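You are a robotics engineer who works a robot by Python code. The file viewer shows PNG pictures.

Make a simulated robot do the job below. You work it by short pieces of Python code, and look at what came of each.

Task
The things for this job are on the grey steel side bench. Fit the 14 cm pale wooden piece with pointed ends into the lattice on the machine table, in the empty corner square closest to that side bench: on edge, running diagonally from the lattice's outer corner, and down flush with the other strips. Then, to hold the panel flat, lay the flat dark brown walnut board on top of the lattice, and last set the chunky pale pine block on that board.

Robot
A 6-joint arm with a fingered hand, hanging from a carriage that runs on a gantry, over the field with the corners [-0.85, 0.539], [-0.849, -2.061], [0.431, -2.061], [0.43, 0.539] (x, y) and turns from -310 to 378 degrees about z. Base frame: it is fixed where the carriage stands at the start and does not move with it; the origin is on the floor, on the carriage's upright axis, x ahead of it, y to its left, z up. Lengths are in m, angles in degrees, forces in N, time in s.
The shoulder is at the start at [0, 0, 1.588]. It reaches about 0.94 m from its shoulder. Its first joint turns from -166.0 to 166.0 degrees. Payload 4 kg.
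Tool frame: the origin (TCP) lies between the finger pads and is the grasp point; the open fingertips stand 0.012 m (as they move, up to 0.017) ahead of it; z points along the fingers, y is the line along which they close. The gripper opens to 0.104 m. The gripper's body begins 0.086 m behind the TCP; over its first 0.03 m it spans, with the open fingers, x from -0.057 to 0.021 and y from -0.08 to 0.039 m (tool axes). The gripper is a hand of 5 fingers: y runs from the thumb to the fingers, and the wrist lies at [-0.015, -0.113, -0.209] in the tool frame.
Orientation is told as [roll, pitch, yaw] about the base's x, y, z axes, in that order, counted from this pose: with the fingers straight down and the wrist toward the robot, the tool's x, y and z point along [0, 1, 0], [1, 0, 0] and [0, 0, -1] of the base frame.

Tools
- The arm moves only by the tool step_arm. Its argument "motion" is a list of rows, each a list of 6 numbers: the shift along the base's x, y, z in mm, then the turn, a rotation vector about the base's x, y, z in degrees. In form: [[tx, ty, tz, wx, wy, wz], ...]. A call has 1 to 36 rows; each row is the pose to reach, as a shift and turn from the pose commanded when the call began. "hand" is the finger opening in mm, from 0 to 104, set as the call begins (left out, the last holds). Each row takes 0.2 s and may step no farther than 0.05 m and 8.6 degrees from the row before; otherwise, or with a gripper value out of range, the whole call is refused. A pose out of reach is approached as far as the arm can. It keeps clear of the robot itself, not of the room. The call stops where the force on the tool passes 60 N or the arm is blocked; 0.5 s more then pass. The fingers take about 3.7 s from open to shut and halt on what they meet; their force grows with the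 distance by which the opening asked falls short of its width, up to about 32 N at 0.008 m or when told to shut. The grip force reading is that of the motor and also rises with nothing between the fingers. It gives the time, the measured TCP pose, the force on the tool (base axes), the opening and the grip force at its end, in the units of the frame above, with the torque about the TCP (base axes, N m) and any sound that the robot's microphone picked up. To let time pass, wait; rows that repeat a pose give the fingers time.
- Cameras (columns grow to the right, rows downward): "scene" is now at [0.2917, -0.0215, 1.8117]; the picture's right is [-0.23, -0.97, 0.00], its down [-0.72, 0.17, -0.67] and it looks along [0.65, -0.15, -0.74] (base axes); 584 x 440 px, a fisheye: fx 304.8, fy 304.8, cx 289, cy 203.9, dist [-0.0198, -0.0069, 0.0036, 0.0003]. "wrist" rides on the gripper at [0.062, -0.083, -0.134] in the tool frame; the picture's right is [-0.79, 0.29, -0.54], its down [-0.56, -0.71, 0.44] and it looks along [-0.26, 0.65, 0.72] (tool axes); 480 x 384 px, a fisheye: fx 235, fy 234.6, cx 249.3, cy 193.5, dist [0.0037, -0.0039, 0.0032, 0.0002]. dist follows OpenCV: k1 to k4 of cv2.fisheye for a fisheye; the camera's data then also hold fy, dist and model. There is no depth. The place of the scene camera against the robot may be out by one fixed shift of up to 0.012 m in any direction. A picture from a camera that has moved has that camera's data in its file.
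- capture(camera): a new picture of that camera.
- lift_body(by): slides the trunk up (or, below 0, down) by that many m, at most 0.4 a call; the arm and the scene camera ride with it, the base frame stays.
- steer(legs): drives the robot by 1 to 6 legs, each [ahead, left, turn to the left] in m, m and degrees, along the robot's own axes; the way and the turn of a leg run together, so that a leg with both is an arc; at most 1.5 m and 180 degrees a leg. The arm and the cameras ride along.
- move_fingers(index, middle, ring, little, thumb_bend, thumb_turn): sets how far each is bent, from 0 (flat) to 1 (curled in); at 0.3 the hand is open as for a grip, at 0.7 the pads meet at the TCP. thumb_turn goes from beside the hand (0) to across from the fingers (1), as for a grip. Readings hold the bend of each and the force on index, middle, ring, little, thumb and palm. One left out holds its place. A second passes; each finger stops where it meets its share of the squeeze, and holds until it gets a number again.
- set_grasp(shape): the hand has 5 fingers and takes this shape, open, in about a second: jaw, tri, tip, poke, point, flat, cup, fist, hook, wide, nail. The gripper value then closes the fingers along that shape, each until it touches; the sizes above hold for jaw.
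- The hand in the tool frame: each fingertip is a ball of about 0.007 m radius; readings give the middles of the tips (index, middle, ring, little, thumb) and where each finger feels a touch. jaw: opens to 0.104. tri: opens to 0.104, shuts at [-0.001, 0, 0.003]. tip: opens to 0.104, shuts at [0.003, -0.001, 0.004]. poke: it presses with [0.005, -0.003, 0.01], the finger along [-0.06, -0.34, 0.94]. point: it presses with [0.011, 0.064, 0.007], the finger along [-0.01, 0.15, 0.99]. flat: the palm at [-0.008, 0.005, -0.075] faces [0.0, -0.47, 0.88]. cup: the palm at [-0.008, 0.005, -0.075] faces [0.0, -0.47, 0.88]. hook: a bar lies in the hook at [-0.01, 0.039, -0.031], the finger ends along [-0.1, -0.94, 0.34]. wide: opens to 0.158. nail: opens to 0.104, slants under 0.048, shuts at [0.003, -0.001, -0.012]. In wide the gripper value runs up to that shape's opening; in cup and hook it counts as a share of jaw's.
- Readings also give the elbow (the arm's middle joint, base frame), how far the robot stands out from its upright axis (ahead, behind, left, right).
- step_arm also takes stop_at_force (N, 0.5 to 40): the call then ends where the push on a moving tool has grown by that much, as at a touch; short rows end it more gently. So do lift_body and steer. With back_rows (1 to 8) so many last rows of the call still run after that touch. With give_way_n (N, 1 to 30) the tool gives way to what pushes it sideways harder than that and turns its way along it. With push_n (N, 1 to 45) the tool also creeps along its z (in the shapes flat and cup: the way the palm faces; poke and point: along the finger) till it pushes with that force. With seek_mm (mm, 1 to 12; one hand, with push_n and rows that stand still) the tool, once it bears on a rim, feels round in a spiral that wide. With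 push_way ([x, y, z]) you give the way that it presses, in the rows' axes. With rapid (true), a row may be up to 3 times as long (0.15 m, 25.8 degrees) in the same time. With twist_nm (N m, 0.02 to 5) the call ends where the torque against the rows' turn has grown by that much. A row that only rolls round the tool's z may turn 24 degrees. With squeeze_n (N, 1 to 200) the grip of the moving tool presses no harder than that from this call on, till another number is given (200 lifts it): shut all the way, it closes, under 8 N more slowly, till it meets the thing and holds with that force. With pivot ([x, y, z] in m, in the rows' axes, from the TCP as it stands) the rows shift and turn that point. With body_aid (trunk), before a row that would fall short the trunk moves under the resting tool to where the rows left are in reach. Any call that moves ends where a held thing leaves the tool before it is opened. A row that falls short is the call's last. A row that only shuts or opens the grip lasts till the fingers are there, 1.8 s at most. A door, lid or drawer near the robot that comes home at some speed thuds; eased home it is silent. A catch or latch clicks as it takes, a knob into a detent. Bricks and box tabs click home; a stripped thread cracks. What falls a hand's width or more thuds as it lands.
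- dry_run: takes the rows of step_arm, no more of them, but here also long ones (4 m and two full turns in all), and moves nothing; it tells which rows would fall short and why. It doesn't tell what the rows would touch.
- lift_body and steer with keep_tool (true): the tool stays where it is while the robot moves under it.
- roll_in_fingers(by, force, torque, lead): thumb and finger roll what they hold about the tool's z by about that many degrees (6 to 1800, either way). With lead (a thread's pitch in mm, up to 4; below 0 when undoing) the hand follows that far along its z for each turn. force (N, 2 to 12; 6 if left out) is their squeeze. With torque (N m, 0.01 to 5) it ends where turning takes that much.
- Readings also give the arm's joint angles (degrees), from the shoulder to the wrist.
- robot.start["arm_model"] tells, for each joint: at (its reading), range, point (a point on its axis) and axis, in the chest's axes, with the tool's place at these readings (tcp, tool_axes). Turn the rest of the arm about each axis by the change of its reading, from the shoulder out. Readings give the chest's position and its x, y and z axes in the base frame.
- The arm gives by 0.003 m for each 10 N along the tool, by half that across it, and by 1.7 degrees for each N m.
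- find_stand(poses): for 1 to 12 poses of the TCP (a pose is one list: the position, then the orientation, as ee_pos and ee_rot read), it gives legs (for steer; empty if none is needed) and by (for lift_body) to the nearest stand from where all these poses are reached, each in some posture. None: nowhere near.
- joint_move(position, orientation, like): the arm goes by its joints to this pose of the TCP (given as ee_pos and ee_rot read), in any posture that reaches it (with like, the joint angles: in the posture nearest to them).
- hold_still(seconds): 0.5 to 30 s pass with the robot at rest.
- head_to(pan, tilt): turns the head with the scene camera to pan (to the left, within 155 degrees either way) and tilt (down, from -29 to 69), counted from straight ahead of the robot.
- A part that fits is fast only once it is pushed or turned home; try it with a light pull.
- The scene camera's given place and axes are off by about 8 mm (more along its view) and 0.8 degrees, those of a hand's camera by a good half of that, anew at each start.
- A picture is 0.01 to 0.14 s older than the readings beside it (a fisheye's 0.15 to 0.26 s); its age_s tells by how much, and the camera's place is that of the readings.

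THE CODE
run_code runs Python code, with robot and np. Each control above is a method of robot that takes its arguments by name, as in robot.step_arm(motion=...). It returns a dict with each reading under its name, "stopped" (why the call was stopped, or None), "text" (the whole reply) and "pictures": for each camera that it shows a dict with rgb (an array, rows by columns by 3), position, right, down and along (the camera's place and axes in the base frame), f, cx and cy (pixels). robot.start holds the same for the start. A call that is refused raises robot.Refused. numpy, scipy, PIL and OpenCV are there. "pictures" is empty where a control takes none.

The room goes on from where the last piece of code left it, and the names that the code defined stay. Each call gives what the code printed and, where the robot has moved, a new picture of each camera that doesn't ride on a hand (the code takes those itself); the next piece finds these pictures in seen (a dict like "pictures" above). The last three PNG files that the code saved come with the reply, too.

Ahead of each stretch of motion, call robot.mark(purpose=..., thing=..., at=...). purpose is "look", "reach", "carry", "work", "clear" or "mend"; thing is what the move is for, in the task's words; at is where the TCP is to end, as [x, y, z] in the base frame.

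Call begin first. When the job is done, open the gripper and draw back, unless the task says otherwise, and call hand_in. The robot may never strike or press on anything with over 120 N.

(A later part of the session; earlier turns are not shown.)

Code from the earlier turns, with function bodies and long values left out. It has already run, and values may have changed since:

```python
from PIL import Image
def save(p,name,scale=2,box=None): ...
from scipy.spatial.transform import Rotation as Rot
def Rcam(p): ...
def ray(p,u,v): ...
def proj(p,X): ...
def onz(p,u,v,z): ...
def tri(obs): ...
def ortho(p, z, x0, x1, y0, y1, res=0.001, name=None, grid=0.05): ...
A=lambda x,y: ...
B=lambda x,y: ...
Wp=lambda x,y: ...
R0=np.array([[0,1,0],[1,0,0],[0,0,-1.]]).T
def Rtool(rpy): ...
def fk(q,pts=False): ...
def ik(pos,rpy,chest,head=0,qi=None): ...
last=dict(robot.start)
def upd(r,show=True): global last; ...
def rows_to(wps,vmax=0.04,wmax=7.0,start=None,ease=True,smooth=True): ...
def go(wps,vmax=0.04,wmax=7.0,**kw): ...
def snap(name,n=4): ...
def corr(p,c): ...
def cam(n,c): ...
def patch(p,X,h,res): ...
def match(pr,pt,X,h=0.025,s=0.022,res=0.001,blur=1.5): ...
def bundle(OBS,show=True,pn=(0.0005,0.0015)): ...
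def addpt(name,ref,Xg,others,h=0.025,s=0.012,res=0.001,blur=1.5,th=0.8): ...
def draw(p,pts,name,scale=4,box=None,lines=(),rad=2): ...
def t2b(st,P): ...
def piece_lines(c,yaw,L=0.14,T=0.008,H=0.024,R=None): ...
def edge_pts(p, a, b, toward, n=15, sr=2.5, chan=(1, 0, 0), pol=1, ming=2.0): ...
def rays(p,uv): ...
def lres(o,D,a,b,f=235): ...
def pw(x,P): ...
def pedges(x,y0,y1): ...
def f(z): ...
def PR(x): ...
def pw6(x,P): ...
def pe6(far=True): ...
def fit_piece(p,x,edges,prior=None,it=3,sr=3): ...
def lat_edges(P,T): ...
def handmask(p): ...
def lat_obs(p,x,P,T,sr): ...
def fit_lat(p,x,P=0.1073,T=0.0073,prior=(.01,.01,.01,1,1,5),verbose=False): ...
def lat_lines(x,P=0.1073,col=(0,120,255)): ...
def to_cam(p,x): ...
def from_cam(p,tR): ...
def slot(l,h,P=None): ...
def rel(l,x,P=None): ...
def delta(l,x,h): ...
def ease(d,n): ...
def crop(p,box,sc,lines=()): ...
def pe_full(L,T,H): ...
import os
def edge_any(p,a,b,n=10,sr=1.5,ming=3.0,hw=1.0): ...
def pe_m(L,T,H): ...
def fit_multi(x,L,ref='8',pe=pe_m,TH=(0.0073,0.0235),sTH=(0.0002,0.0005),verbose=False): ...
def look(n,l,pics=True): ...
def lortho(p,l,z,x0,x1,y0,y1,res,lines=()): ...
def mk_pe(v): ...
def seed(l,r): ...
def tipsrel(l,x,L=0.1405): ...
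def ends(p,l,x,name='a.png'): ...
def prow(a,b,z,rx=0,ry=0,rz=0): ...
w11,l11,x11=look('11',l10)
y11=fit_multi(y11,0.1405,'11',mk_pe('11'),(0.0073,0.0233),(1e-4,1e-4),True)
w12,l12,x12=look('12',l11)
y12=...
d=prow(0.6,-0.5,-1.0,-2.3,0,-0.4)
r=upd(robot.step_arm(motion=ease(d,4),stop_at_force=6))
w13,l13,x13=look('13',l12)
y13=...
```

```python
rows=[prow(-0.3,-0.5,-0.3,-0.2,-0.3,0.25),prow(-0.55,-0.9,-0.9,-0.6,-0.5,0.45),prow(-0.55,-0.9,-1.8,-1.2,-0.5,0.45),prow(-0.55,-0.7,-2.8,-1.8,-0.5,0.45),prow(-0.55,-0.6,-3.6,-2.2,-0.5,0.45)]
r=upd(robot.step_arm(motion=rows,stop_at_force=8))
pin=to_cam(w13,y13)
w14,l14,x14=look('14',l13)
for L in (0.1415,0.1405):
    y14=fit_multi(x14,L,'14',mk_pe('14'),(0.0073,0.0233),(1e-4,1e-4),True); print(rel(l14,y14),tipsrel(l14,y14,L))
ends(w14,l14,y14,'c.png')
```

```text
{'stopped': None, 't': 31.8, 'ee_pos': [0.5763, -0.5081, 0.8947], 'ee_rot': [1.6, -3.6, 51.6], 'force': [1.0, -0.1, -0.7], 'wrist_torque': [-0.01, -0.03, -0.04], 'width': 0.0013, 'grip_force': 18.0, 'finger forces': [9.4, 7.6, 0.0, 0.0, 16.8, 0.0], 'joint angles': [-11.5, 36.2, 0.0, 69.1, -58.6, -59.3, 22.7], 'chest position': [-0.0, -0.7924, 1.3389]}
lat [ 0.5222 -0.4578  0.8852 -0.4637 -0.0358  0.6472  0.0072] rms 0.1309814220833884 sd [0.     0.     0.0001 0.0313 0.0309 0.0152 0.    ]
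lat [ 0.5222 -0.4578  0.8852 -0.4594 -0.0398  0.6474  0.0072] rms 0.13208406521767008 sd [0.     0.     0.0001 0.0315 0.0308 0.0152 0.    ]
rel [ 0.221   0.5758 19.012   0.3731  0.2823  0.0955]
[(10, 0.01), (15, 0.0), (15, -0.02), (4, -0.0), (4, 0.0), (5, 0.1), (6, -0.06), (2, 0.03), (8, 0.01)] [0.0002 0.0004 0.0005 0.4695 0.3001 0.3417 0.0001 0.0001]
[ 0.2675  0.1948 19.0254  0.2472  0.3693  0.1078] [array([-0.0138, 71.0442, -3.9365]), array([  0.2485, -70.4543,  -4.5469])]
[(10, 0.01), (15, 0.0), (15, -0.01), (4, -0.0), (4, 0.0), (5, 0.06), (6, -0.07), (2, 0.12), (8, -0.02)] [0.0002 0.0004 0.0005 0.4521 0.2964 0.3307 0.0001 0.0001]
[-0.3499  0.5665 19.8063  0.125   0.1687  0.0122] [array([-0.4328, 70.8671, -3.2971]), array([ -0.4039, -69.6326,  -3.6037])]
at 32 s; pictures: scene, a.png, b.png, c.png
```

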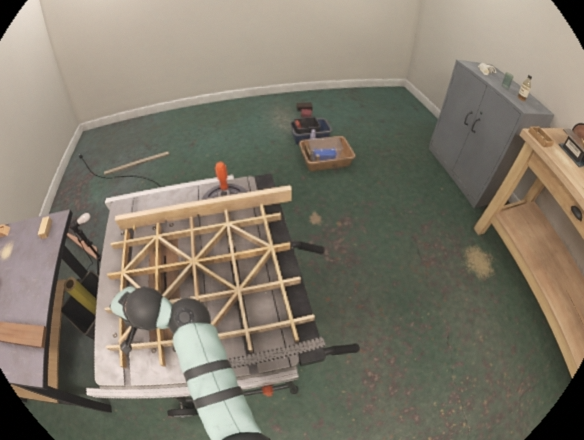

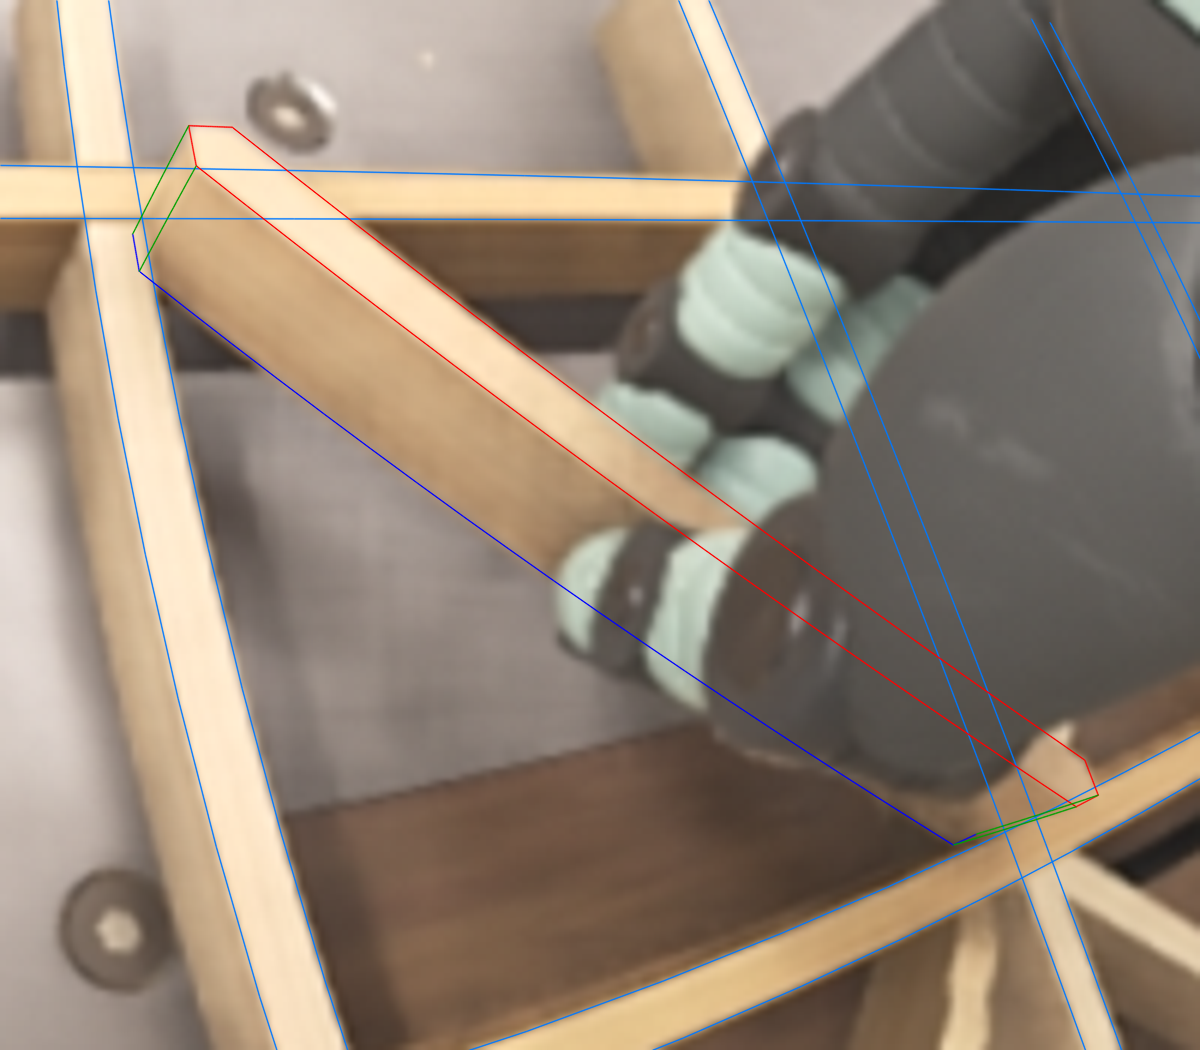

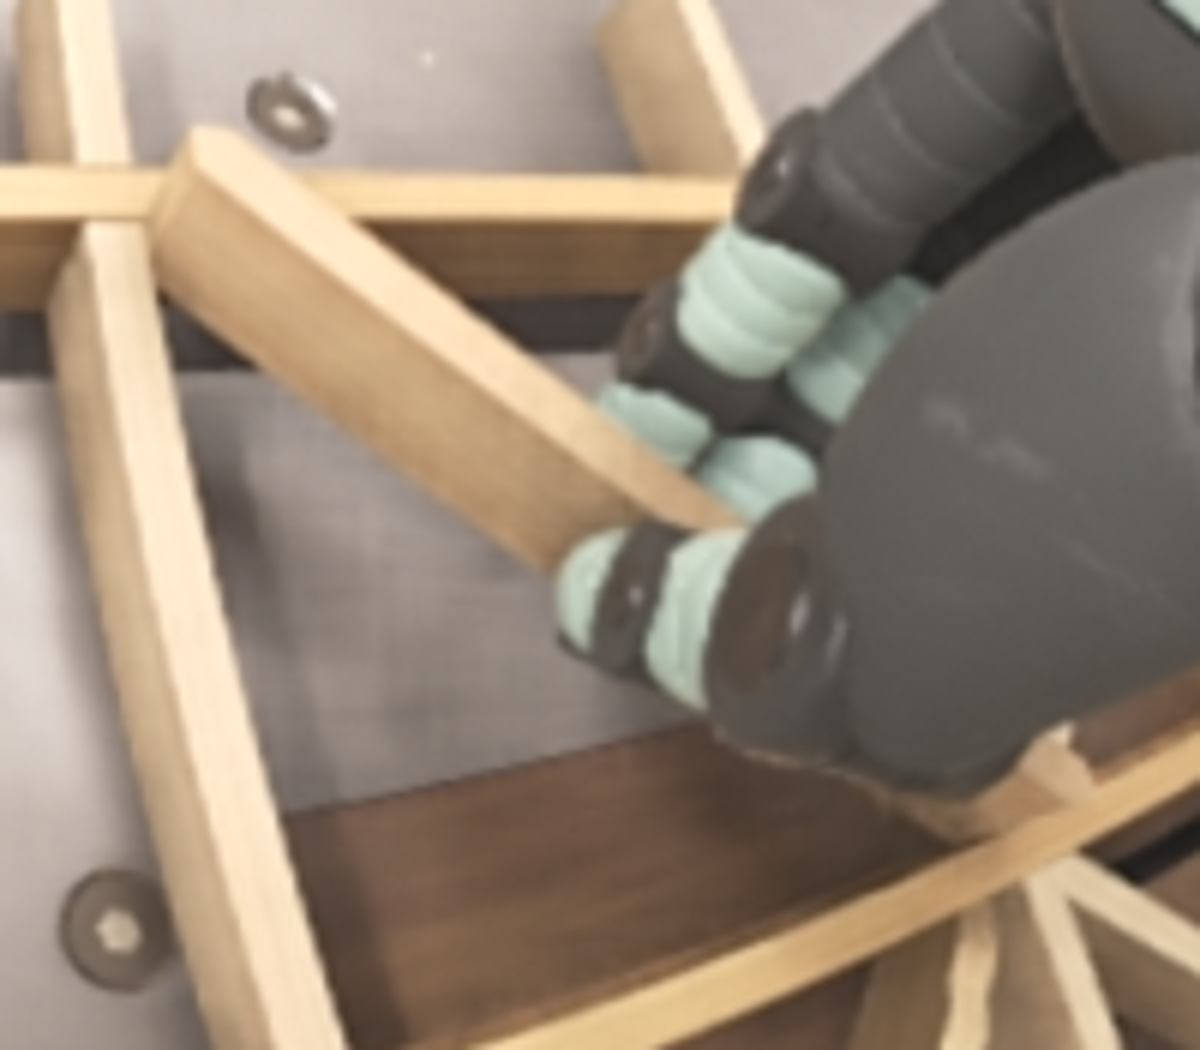

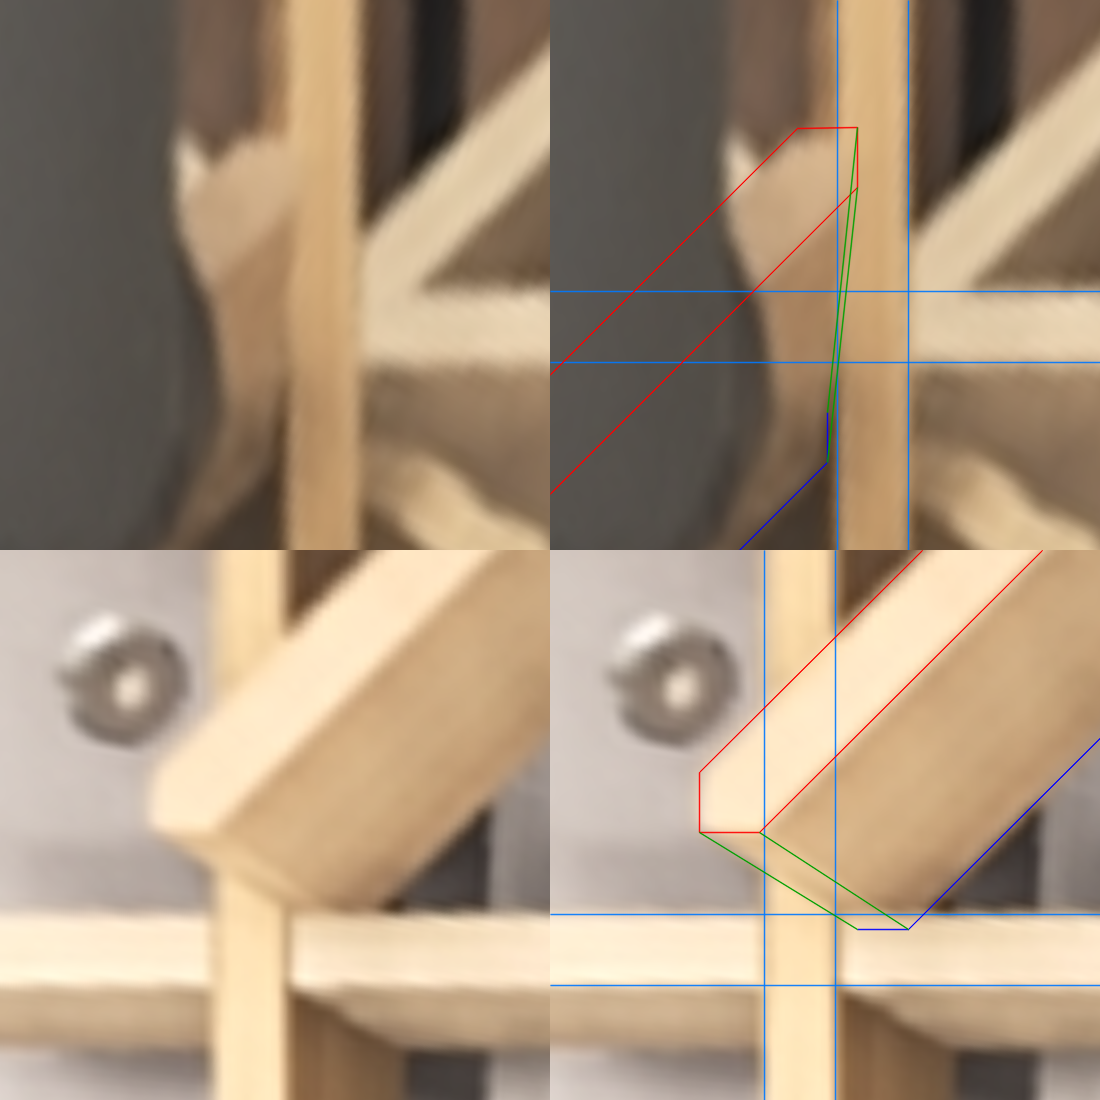

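```python
rows=[prow(0,-0.3,-z) for z in (1.5,4,7,10,13,15.5,17.5,19,20,21,21.8)]
r=upd(robot.step_arm(motion=rows,stop_at_force=8))
pin=to_cam(w14,y14)
w15,l15,x15=look('15',l14)
```

```text
{'stopped': None, 't': 34.4, 'ee_pos': [0.5773, -0.5067, 0.8756], 'ee_rot': [1.5, -3.8, 51.9], 'force': [-2.2, -0.2, 5.3], 'wrist_torque': [0.0, 0.01, -0.03], 'width': 0.0014, 'grip_force': 17.9, 'finger forces': [9.5, 7.7, 0.1, 0.0, 19.0, 0.0], 'joint angles': [-11.8, 34.9, 0.0, 67.3, -54.1, -57.5, 17.5], 'chest position': [0.0002, -0.7922, 1.339]}
lat [ 0.5238 -0.457   0.8857  0.1065  0.0053  0.6806  0.0072] rms 0.12649490458792653 sd [0.     0.     0.0001 0.0288 0.0318 0.0162 0.    ]
lat [ 0.5238 -0.457   0.8857  0.1073  0.0052  0.6797  0.0072] rms 0.12691509610718057 sd [0.     0.     0.0001 0.029  0.032  0.0162 0.    ]
rel [-0.3997  0.4838  0.8482 -0.4138  0.1972  0.0829]
at 34 s; pictures: scene, a.png, b.png
```

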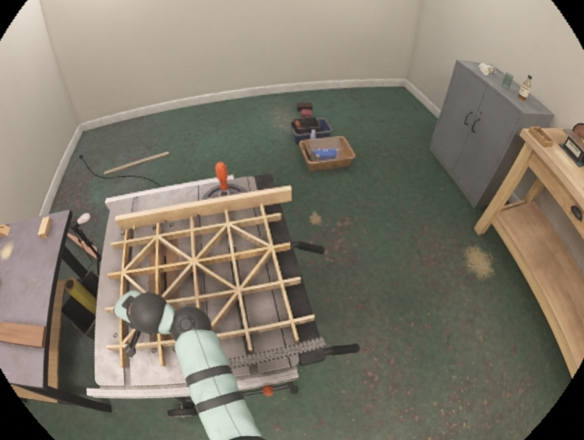

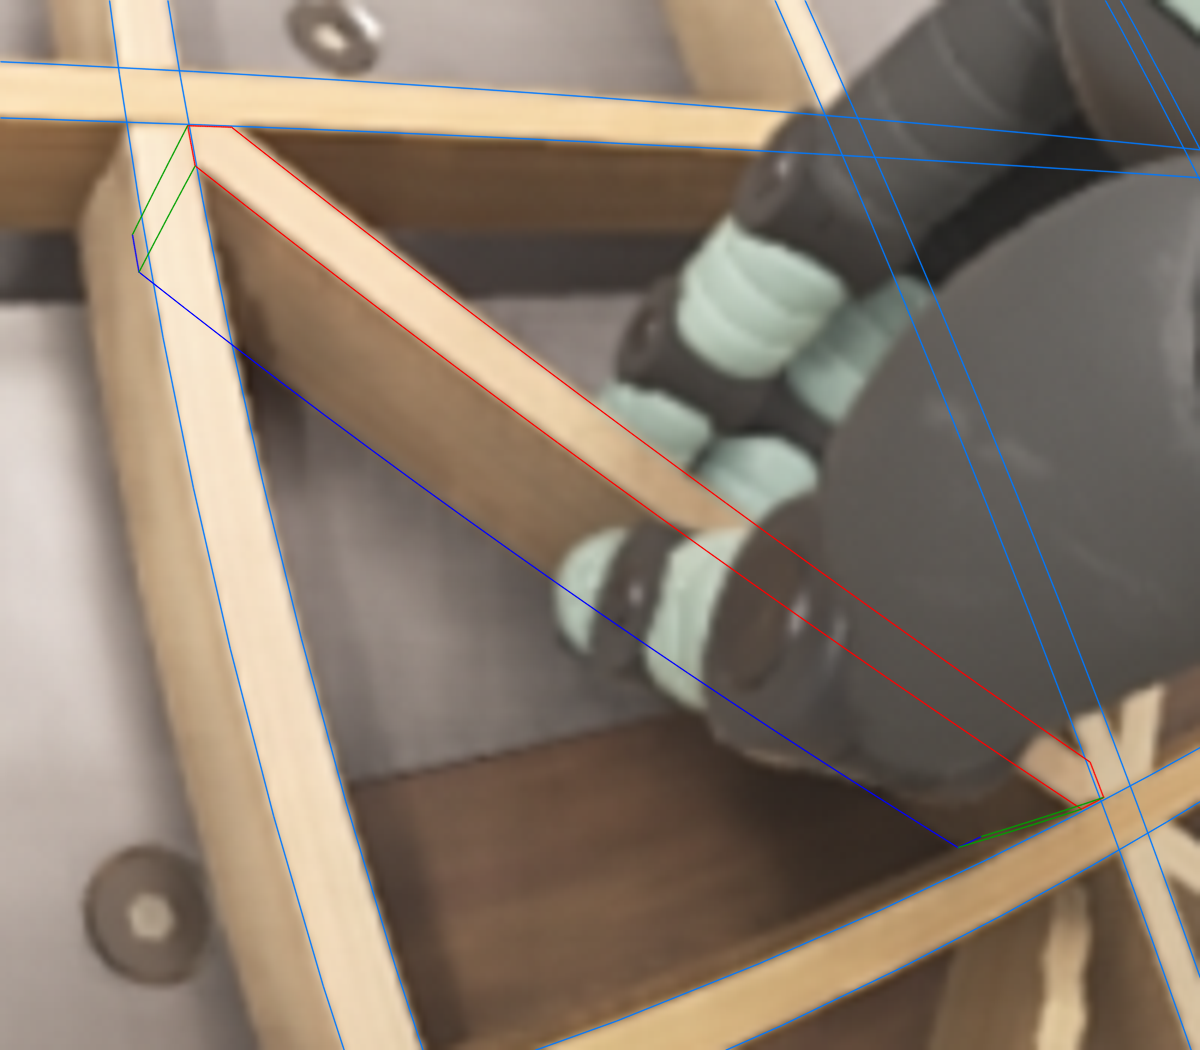

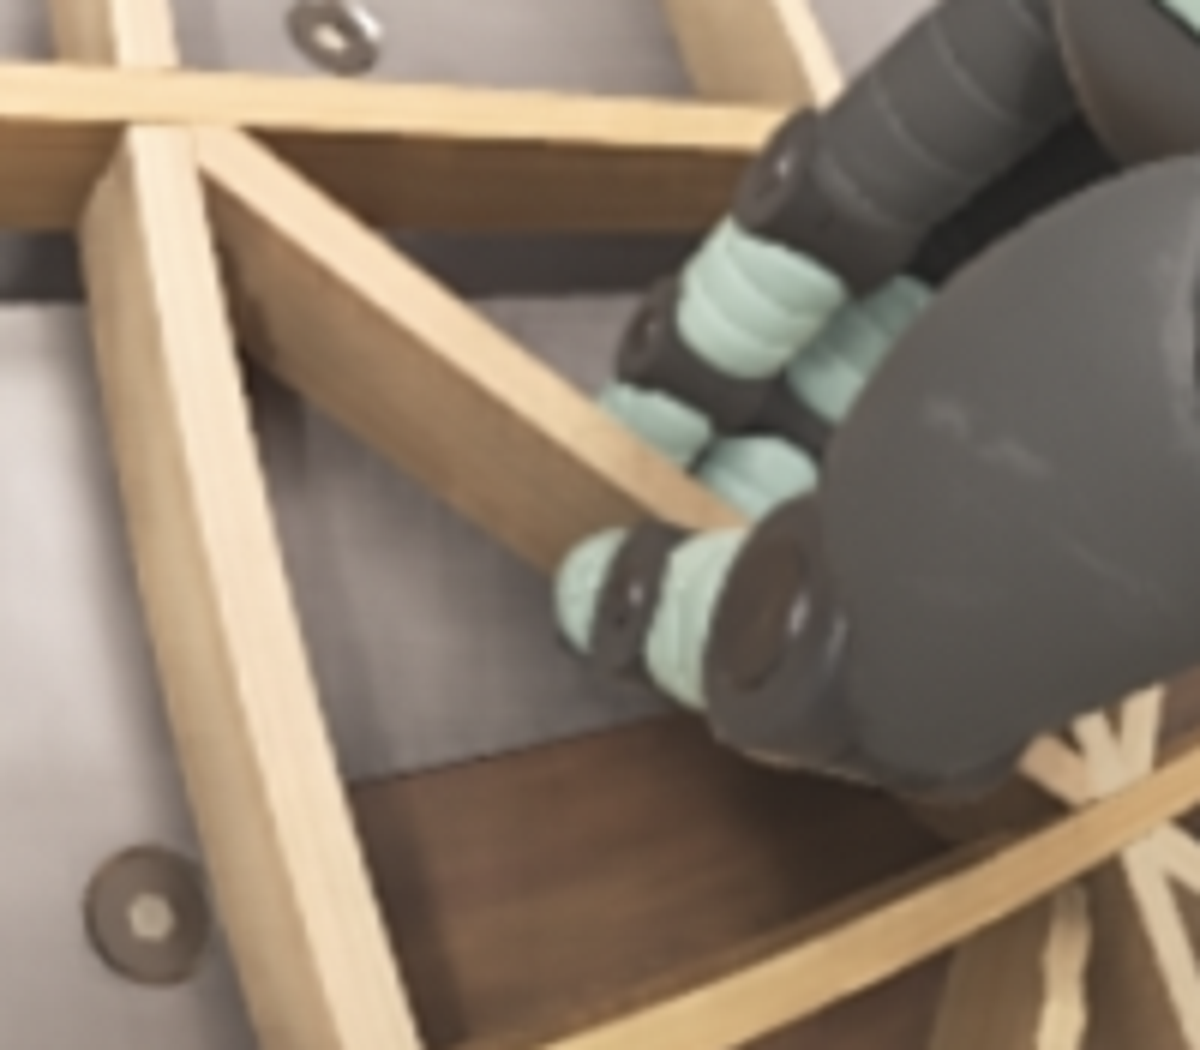

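```python
ims=[ortho(cam(n,c),0.782,0.52,0.70,-0.12,0.22,0.0005,'t.png',0.05) is None or np.array(Image.open('t.png')) for n,c in [('2','scene'),('0','wrist'),('2','wrist'),('3','wrist'),('6','wrist'),('7','wrist')]]
Image.fromarray(np.vstack([np.hstack(ims[:2]),np.hstack(ims[2:4]),np.hstack(ims[4:])])).save('a.png')
ims=[ortho(cam(n,c),0.795,0.96,1.18,-0.07,0.12,0.0005,'t.png',0.05) is None or np.array(Image.open('t.png')) for n,c in [('0','scene'),('2','scene'),('7','scene'),('0','wrist'),('6','wrist'),('7','wrist')]]
Image.fromarray(np.vstack([np.hstack(ims[:3]),np.hstack(ims[3:])])).save('b.png'); os.remove('t.png')
qn=np.array(last['joint angles'])
for ch in ([0.1,-0.33,1.339],[0.07,-0.33,1.339],[0.05,-0.36,1.339],[0.03,-0.33,1.339]):
    print(ch); q=np.array([-30,35,0,60,30,-55,0])
    for pos,yaw in [([0.6,0.046,0.95],-2.5),([0.6,0.046,0.775],-2.5),([0.62,0.0,0.95],-2),([0.67,-0.33,0.96],-1),([0.686,-0.67,0.96],0),([0.686,-0.67,0.9],0)]:
        q,e=ik(pos,[0,0,yaw],np.array(ch),0,q); print('  ',pos,q,e)
```

```text
[0.1, -0.33, 1.339]
   [0.6, 0.046, 0.95] [-51.4  41.6   0.   71.7  84.  -61.2 -37.1] 0.0698
   [0.6, 0.046, 0.775] [-49.8  32.6   0.   53.4  48.4 -50.4   5. ] 0.0
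   [0.62, 0.0, 0.95] [-46.3  38.7   0.   77.8  84.  -63.6 -42.8] 0.0677
   [0.67, -0.33, 0.96] [ -7.8  30.6   0.   97.4  84.  -85.2 -77.1] 0.0422
   [0.686, -0.67, 0.96] [ 43.9  49.6   0.   57.4 -66.5 -62.9  26.4] 0.0
   [0.686, -0.67, 0.9] [ 43.   45.    0.   54.  -53.1 -59.1  12.1] 0.0
[0.07, -0.33, 1.339]
   [0.6, 0.046, 0.95] [-49.4  45.7   0.   65.   82.2 -61.5 -35.6] 0.0
   [0.6, 0.046, 0.775] [-46.8  36.9   0.   45.7  42.8 -47.8   8.4] 0.0
   [0.62, 0.0, 0.95] [-44.4  43.2   0.   70.5  82.2 -63.9 -41.3] 0.0
   [0.67, -0.33, 0.96] [ -7.1  32.9   0.   92.   69.8 -84.8 -63.2] 0.0
   [0.686, -0.67, 0.96] [ 41.3  52.7   0.   50.2 -56.6 -61.6  18.1] 0.0
   [0.686, -0.67, 0.9] [ 40.4  49.3   0.   45.4 -44.8 -56.4   5.4] 0.0
[0.05, -0.36, 1.339]
   [0.6, 0.046, 0.95] [-49.5  50.2   0.   54.4  71.6 -60.  -23.4] 0.0
   [0.6, 0.046, 0.775] [-46.7  48.2   0.   23.6  36.2 -39.5  17.9] 0.0
   [0.62, 0.0, 0.95] [-44.9  47.1   0.   61.   72.  -62.5 -29.5] 0.0
   [0.67, -0.33, 0.96] [ -9.3  33.4   0.   89.1  56.4 -82.6 -47.9] 0.0
   [0.686, -0.67, 0.96] [ 37.7  51.9   0.   51.8 -53.4 -62.7  18.3] 0.0
   [0.686, -0.67, 0.9] [ 36.7  48.5   0.   46.8 -41.6 -57.1   5.9] 0.0
[0.03, -0.33, 1.339]
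   [0.6, 0.046, 0.95] [-46.   48.8   0.   57.2  70.2 -61.4 -25.6] 0.0
   [0.6, 0.046, 0.775] [-43.2  45.2   0.   29.7  35.  -41.5  14.3] 0.0
   [0.62, 0.0, 0.95] [-41.2  46.2   0.   62.7  69.2 -63.9 -30.3] 0.0
   [0.67, -0.33, 0.96] [  2.8  31.5   0.   88.8  -9.2 -83.3   7.7] 0.0
   [0.686, -0.67, 0.96] [ 37.9  58.8   0.   36.9 -43.3 -57.3   6.5] 0.0
   [0.686, -0.67, 0.9] [ 37.   58.6   0.   26.2 -33.3 -48.7  -4.8] 0.0
at 34 s; pictures: a.png, b.png
```

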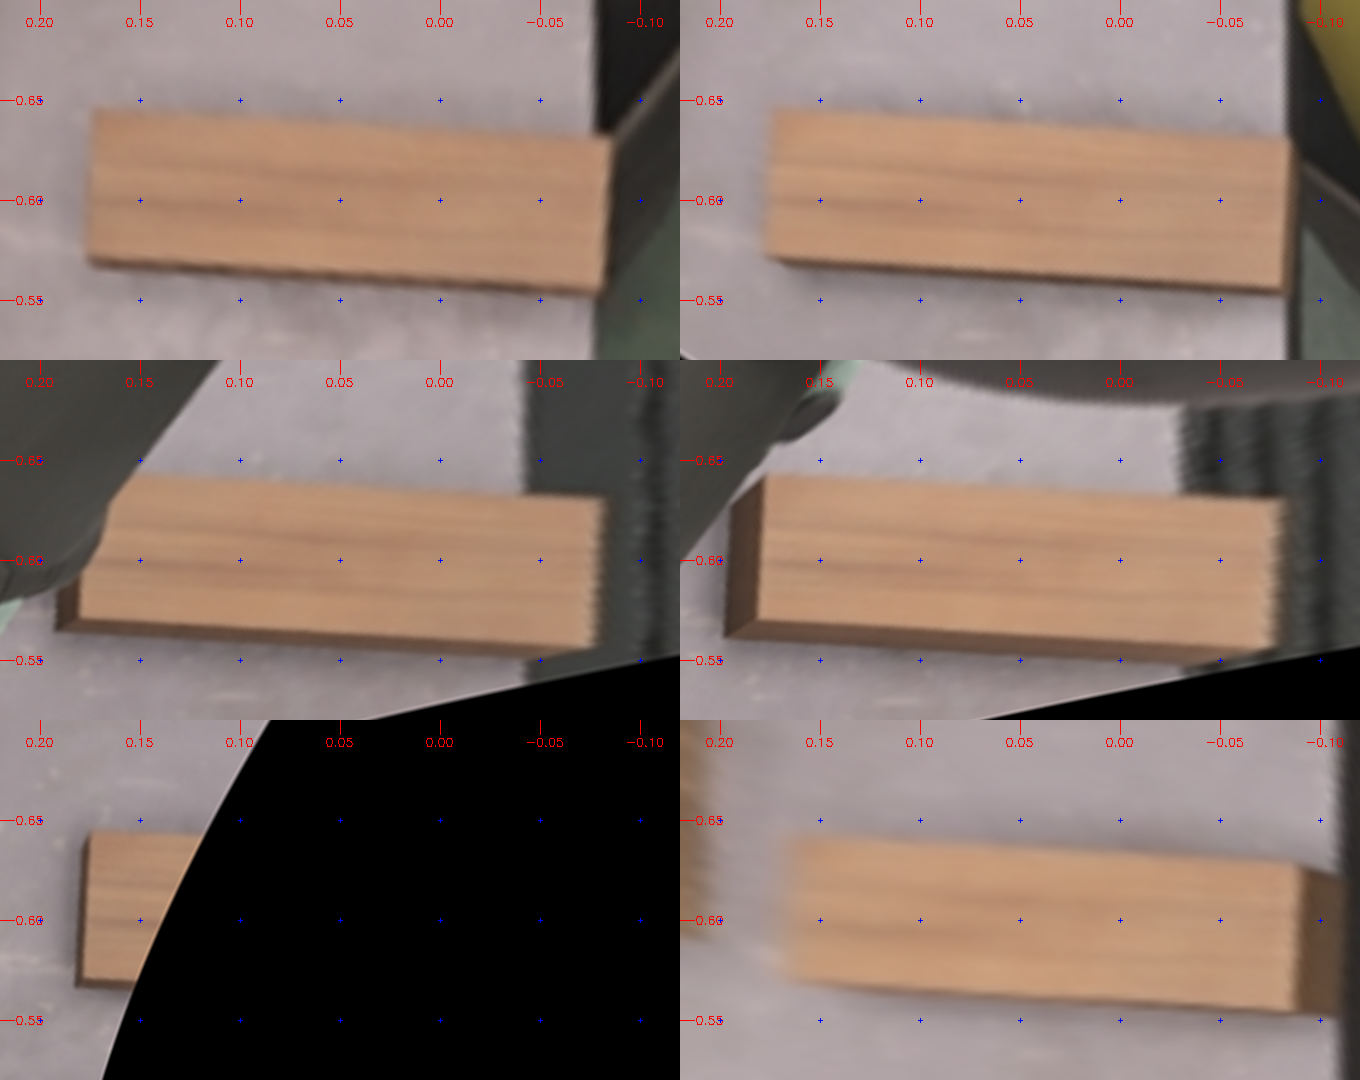

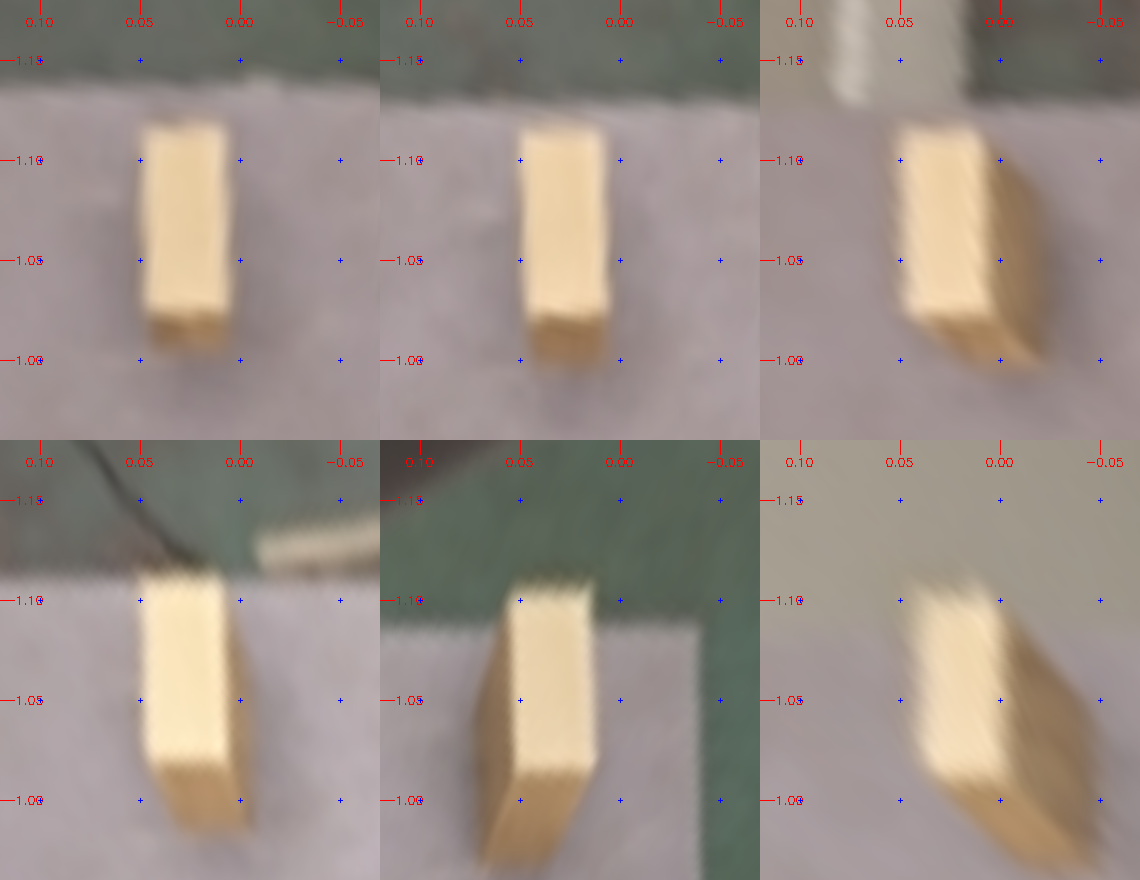

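```python
robot.mark(purpose='clear',thing='14 cm pale wooden piece with pointed ends',at=[0.60,-0.48,0.945])
r=upd(robot.step_arm(motion=[[0,0,1.0,0,0,0],[0,0,1.5,0,0,0],[0,0,2,0,0,0]],hand=22))
wps=[([0.5775,-0.507,0.915],[1,-3,50]),([0.602,-0.475,0.945],[0,0,-3])]
rows=rows_to(wps,0.02,6.5)
def jpath(rows):
    q=np.array(last['joint angles']); p0=np.array(last['ee_pos']); Rs_=Rtool(last['ee_rot']); ca=np.array(last['chest axes']); hd=np.degrees(np.arctan2(ca[0,1],ca[0,0]))
    for rw in rows:
        R=Rot.from_rotvec(rw[3:],degrees=True).as_matrix()@Rs_; pos=p0+np.array(rw[:3])/1000
        q,e=ik(pos,Rot.from_matrix(R@R0.T).as_euler('xyz',degrees=True),np.array(last['chest position']),hd,q); print(pos,q,e)
jpath(rows)
```

```text
{'stopped': None, 't': 35.5, 'ee_pos': [0.5776, -0.5077, 0.8739], 'ee_rot': [1.6, -3.7, 51.7], 'force': [-0.8, 0.3, -0.3], 'wrist_torque': [-0.02, 0.0, -0.04], 'width': 0.0183, 'grip_force': 0.0, 'finger forces': [0.0, 0.1, 0.0, 0.1, 0.1, 0.0], 'joint angles': [-11.8, 34.9, 0.0, 67.1, -54.0, -57.5, 17.4], 'chest position': [0.0001, -0.7925, 1.3389]}
[ 0.5776 -0.5076  0.8803] [-11.9  35.1   0.   67.7 -54.5 -58.1  18.5] 0.0
[ 0.5776 -0.5074  0.8942] [-11.9  35.8   0.   69.5 -57.  -59.8  22. ] 0.0
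[ 0.578  -0.5065  0.9102] [-12.2  36.5   0.   71.7 -59.  -62.2  26.2] 0.0
[ 0.5799 -0.5039  0.9179] [-13.6  35.8   0.   74.5 -55.1 -65.3  28. ] 0.0
[ 0.5827 -0.5003  0.9213] [-16.   34.2   0.   77.4 -45.9 -68.8  26.4] 0.0
[ 0.5854 -0.4966  0.9247] [-19.   32.8   0.   80.  -32.4 -72.2  20.9] 0.0
[ 0.5882 -0.493   0.9281] [-23.5  31.8   0.   81.8 -10.9 -74.8   8.5] 0.0
[ 0.591  -0.4894  0.9315] [-29.1  32.9   0.   80.8  17.2 -75.   -9.7] 0.0
[ 0.5937 -0.4858  0.9349] [-33.2  35.9   0.   77.1  38.6 -72.8 -22.3] 0.0
[ 0.5965 -0.4822  0.9382] [-36.   39.3   0.   72.5  51.8 -69.8 -27.8] 0.0
[ 0.5992 -0.4786  0.9416] [-37.9  42.6   0.   67.4  60.4 -66.7 -29. ] 0.0
[ 0.6012 -0.4761  0.944 ] [-39.   45.    0.   63.5  64.6 -64.5 -28.3] 0.0
[ 0.602 -0.475  0.945] [-39.4  46.1   0.   61.7  66.1 -63.6 -27.6] 0.0
at 35 s; pictures: scene
```

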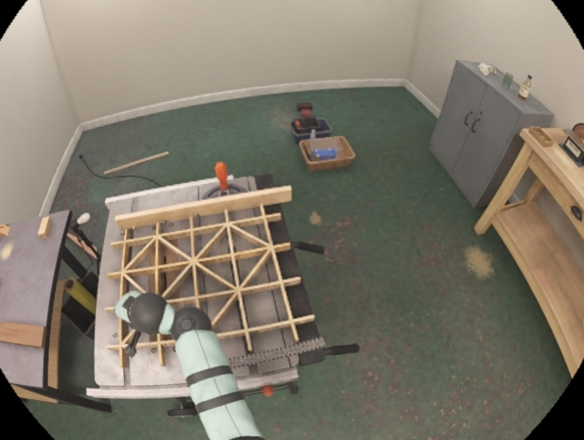

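```python
r=upd(robot.step_arm(motion=rows,hand=104))
S16,W16=snap('16'); w16=cam('16','wrist')
save(W16,'w.png',2)
ortho(w16,0.8845,0.45,0.75,-0.72,-0.38,0.0003,'b.png',0.05);
ortho(cam('16','scene'),0.8845,0.42,0.95,-0.98,-0.38,0.0006,'a.png',0.05);
```

```text
{'stopped': None, 't': 38.7, 'ee_pos': [0.6015, -0.4753, 0.9465], 'ee_rot': [0.0, -0.2, -3.0], 'force': [-0.2, -0.3, 0.5], 'wrist_torque': [0.0, 0.01, -0.03], 'width': 0.0975, 'grip_force': 0.1, 'finger forces': [0.1, 0.1, 0.0, 0.1, 0.0, 0.0], 'joint angles': [-39.5, 46.1, 0.0, 62.2, 67.2, -63.7, -28.7], 'chest position': [0.0002, -0.7925, 1.3389]}
at 40 s; pictures: scene, w.png, b.png, a.png
```

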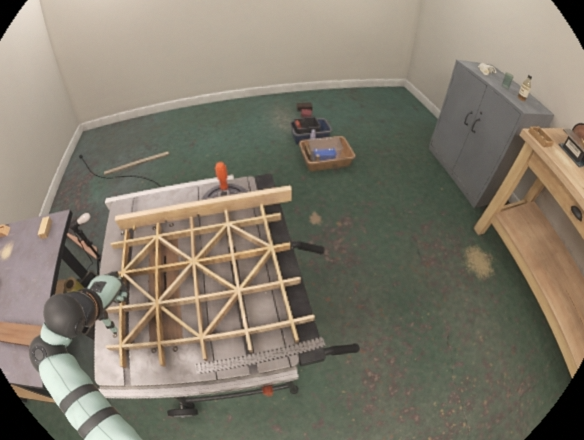

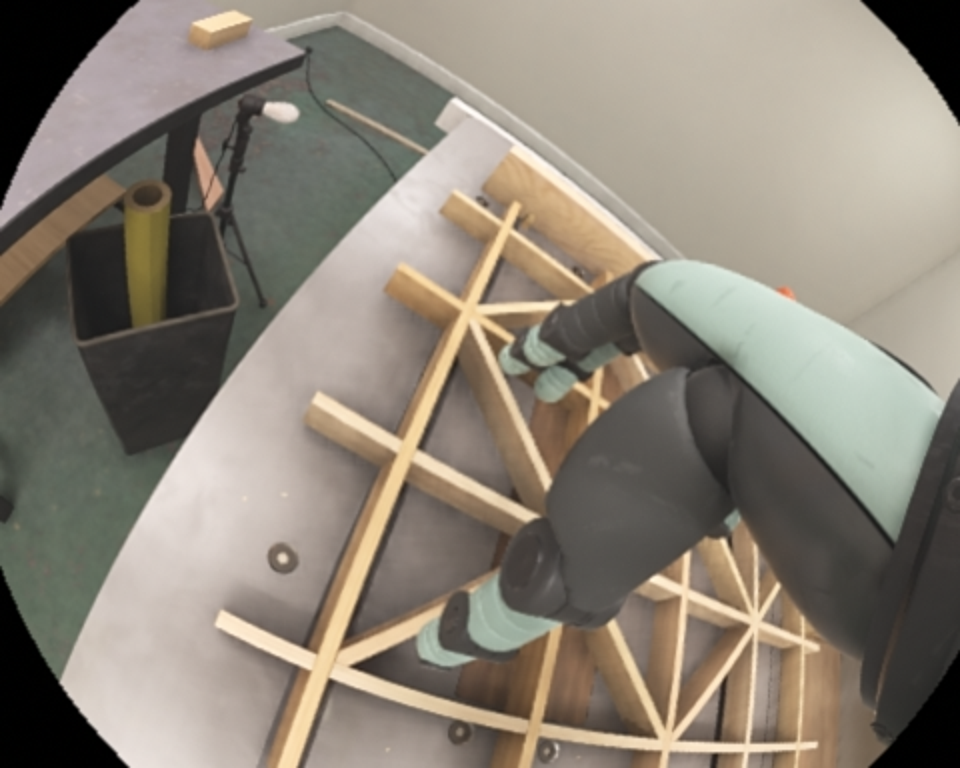

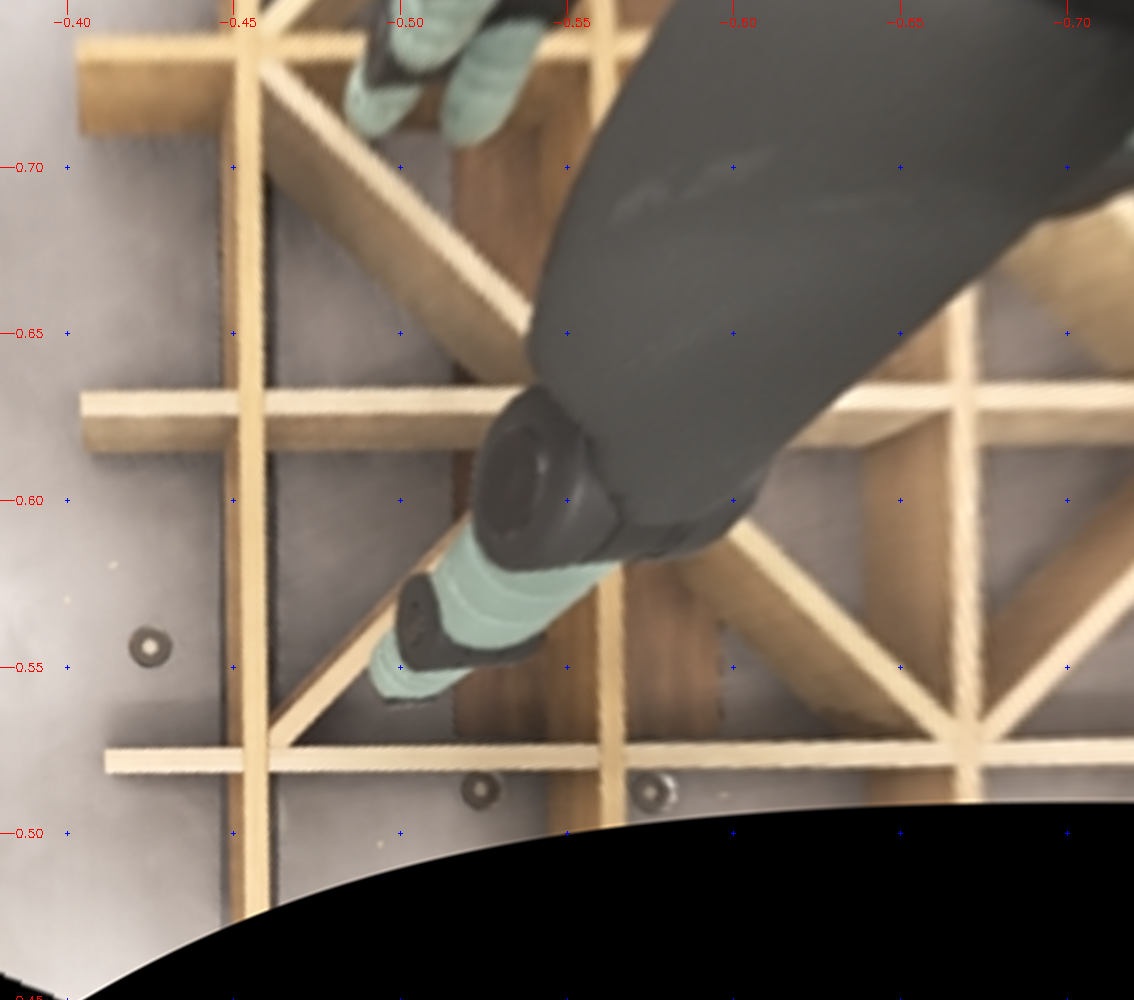

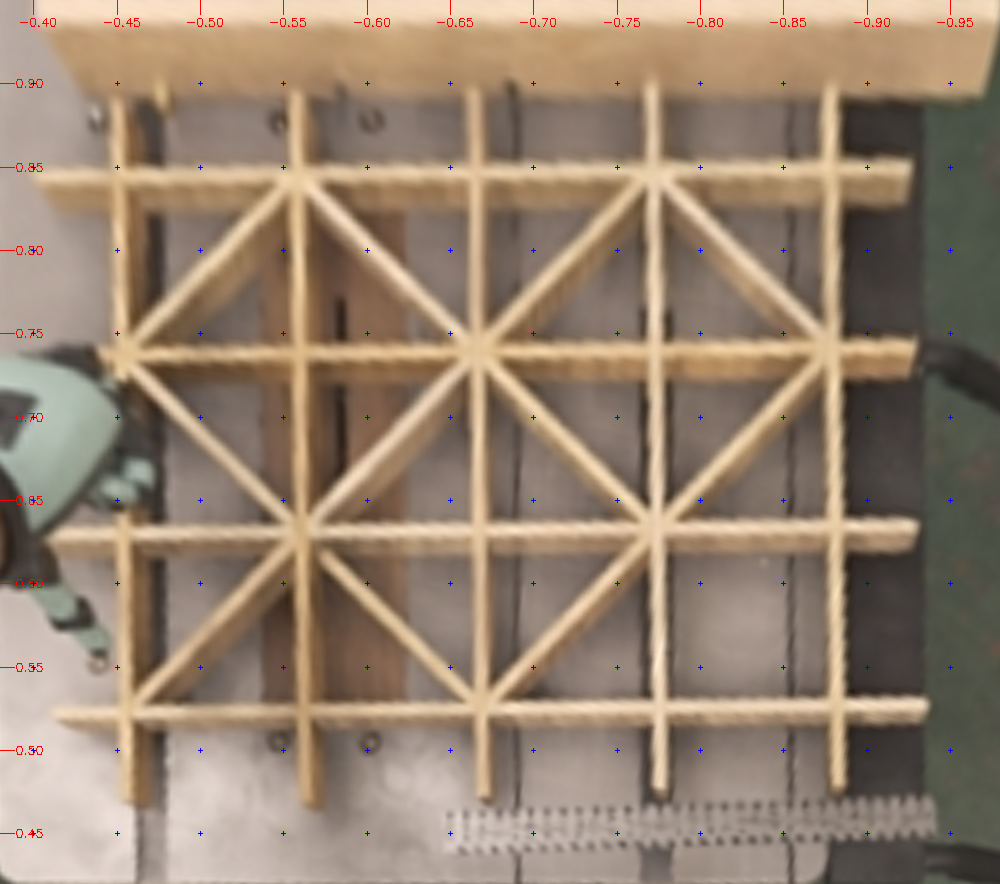

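```python
robot.mark(purpose='reach',thing='flat dark brown walnut board',at=[0.602,0.047,0.776])
r=upd(robot.steer(legs=[[0.0,0.52,0]]))
S17,W17=snap('17'); w17=cam('17','wrist')
save(W17,'w.png',2)
ortho(w17,0.780,0.50,0.72,-0.12,0.22,0.0003,'b.png',0.02);
ortho(cam('17','scene'),0.780,0.50,0.72,-0.12,0.22,0.0003,'a.png',0.02);
```

```text
{'stopped': None, 't': 43.2, 'ee_pos': [0.5985, 0.0339, 0.9473], 'ee_rot': [-0.1, -0.2, -2.6], 'force': [0.4, 0.8, -0.2], 'wrist_torque': [-0.01, 0.02, 0.03], 'width': 0.0975, 'grip_force': 0.0, 'finger forces': [0.1, 0.1, 0.0, 0.0, 0.0, 0.0], 'joint angles': [-39.5, 46.1, 0.0, 62.2, 67.1, -63.7, -28.7], 'chest position': [-0.0011, -0.2851, 1.3383]}
at 44 s; pictures: scene, w.png, b.png, a.png
```

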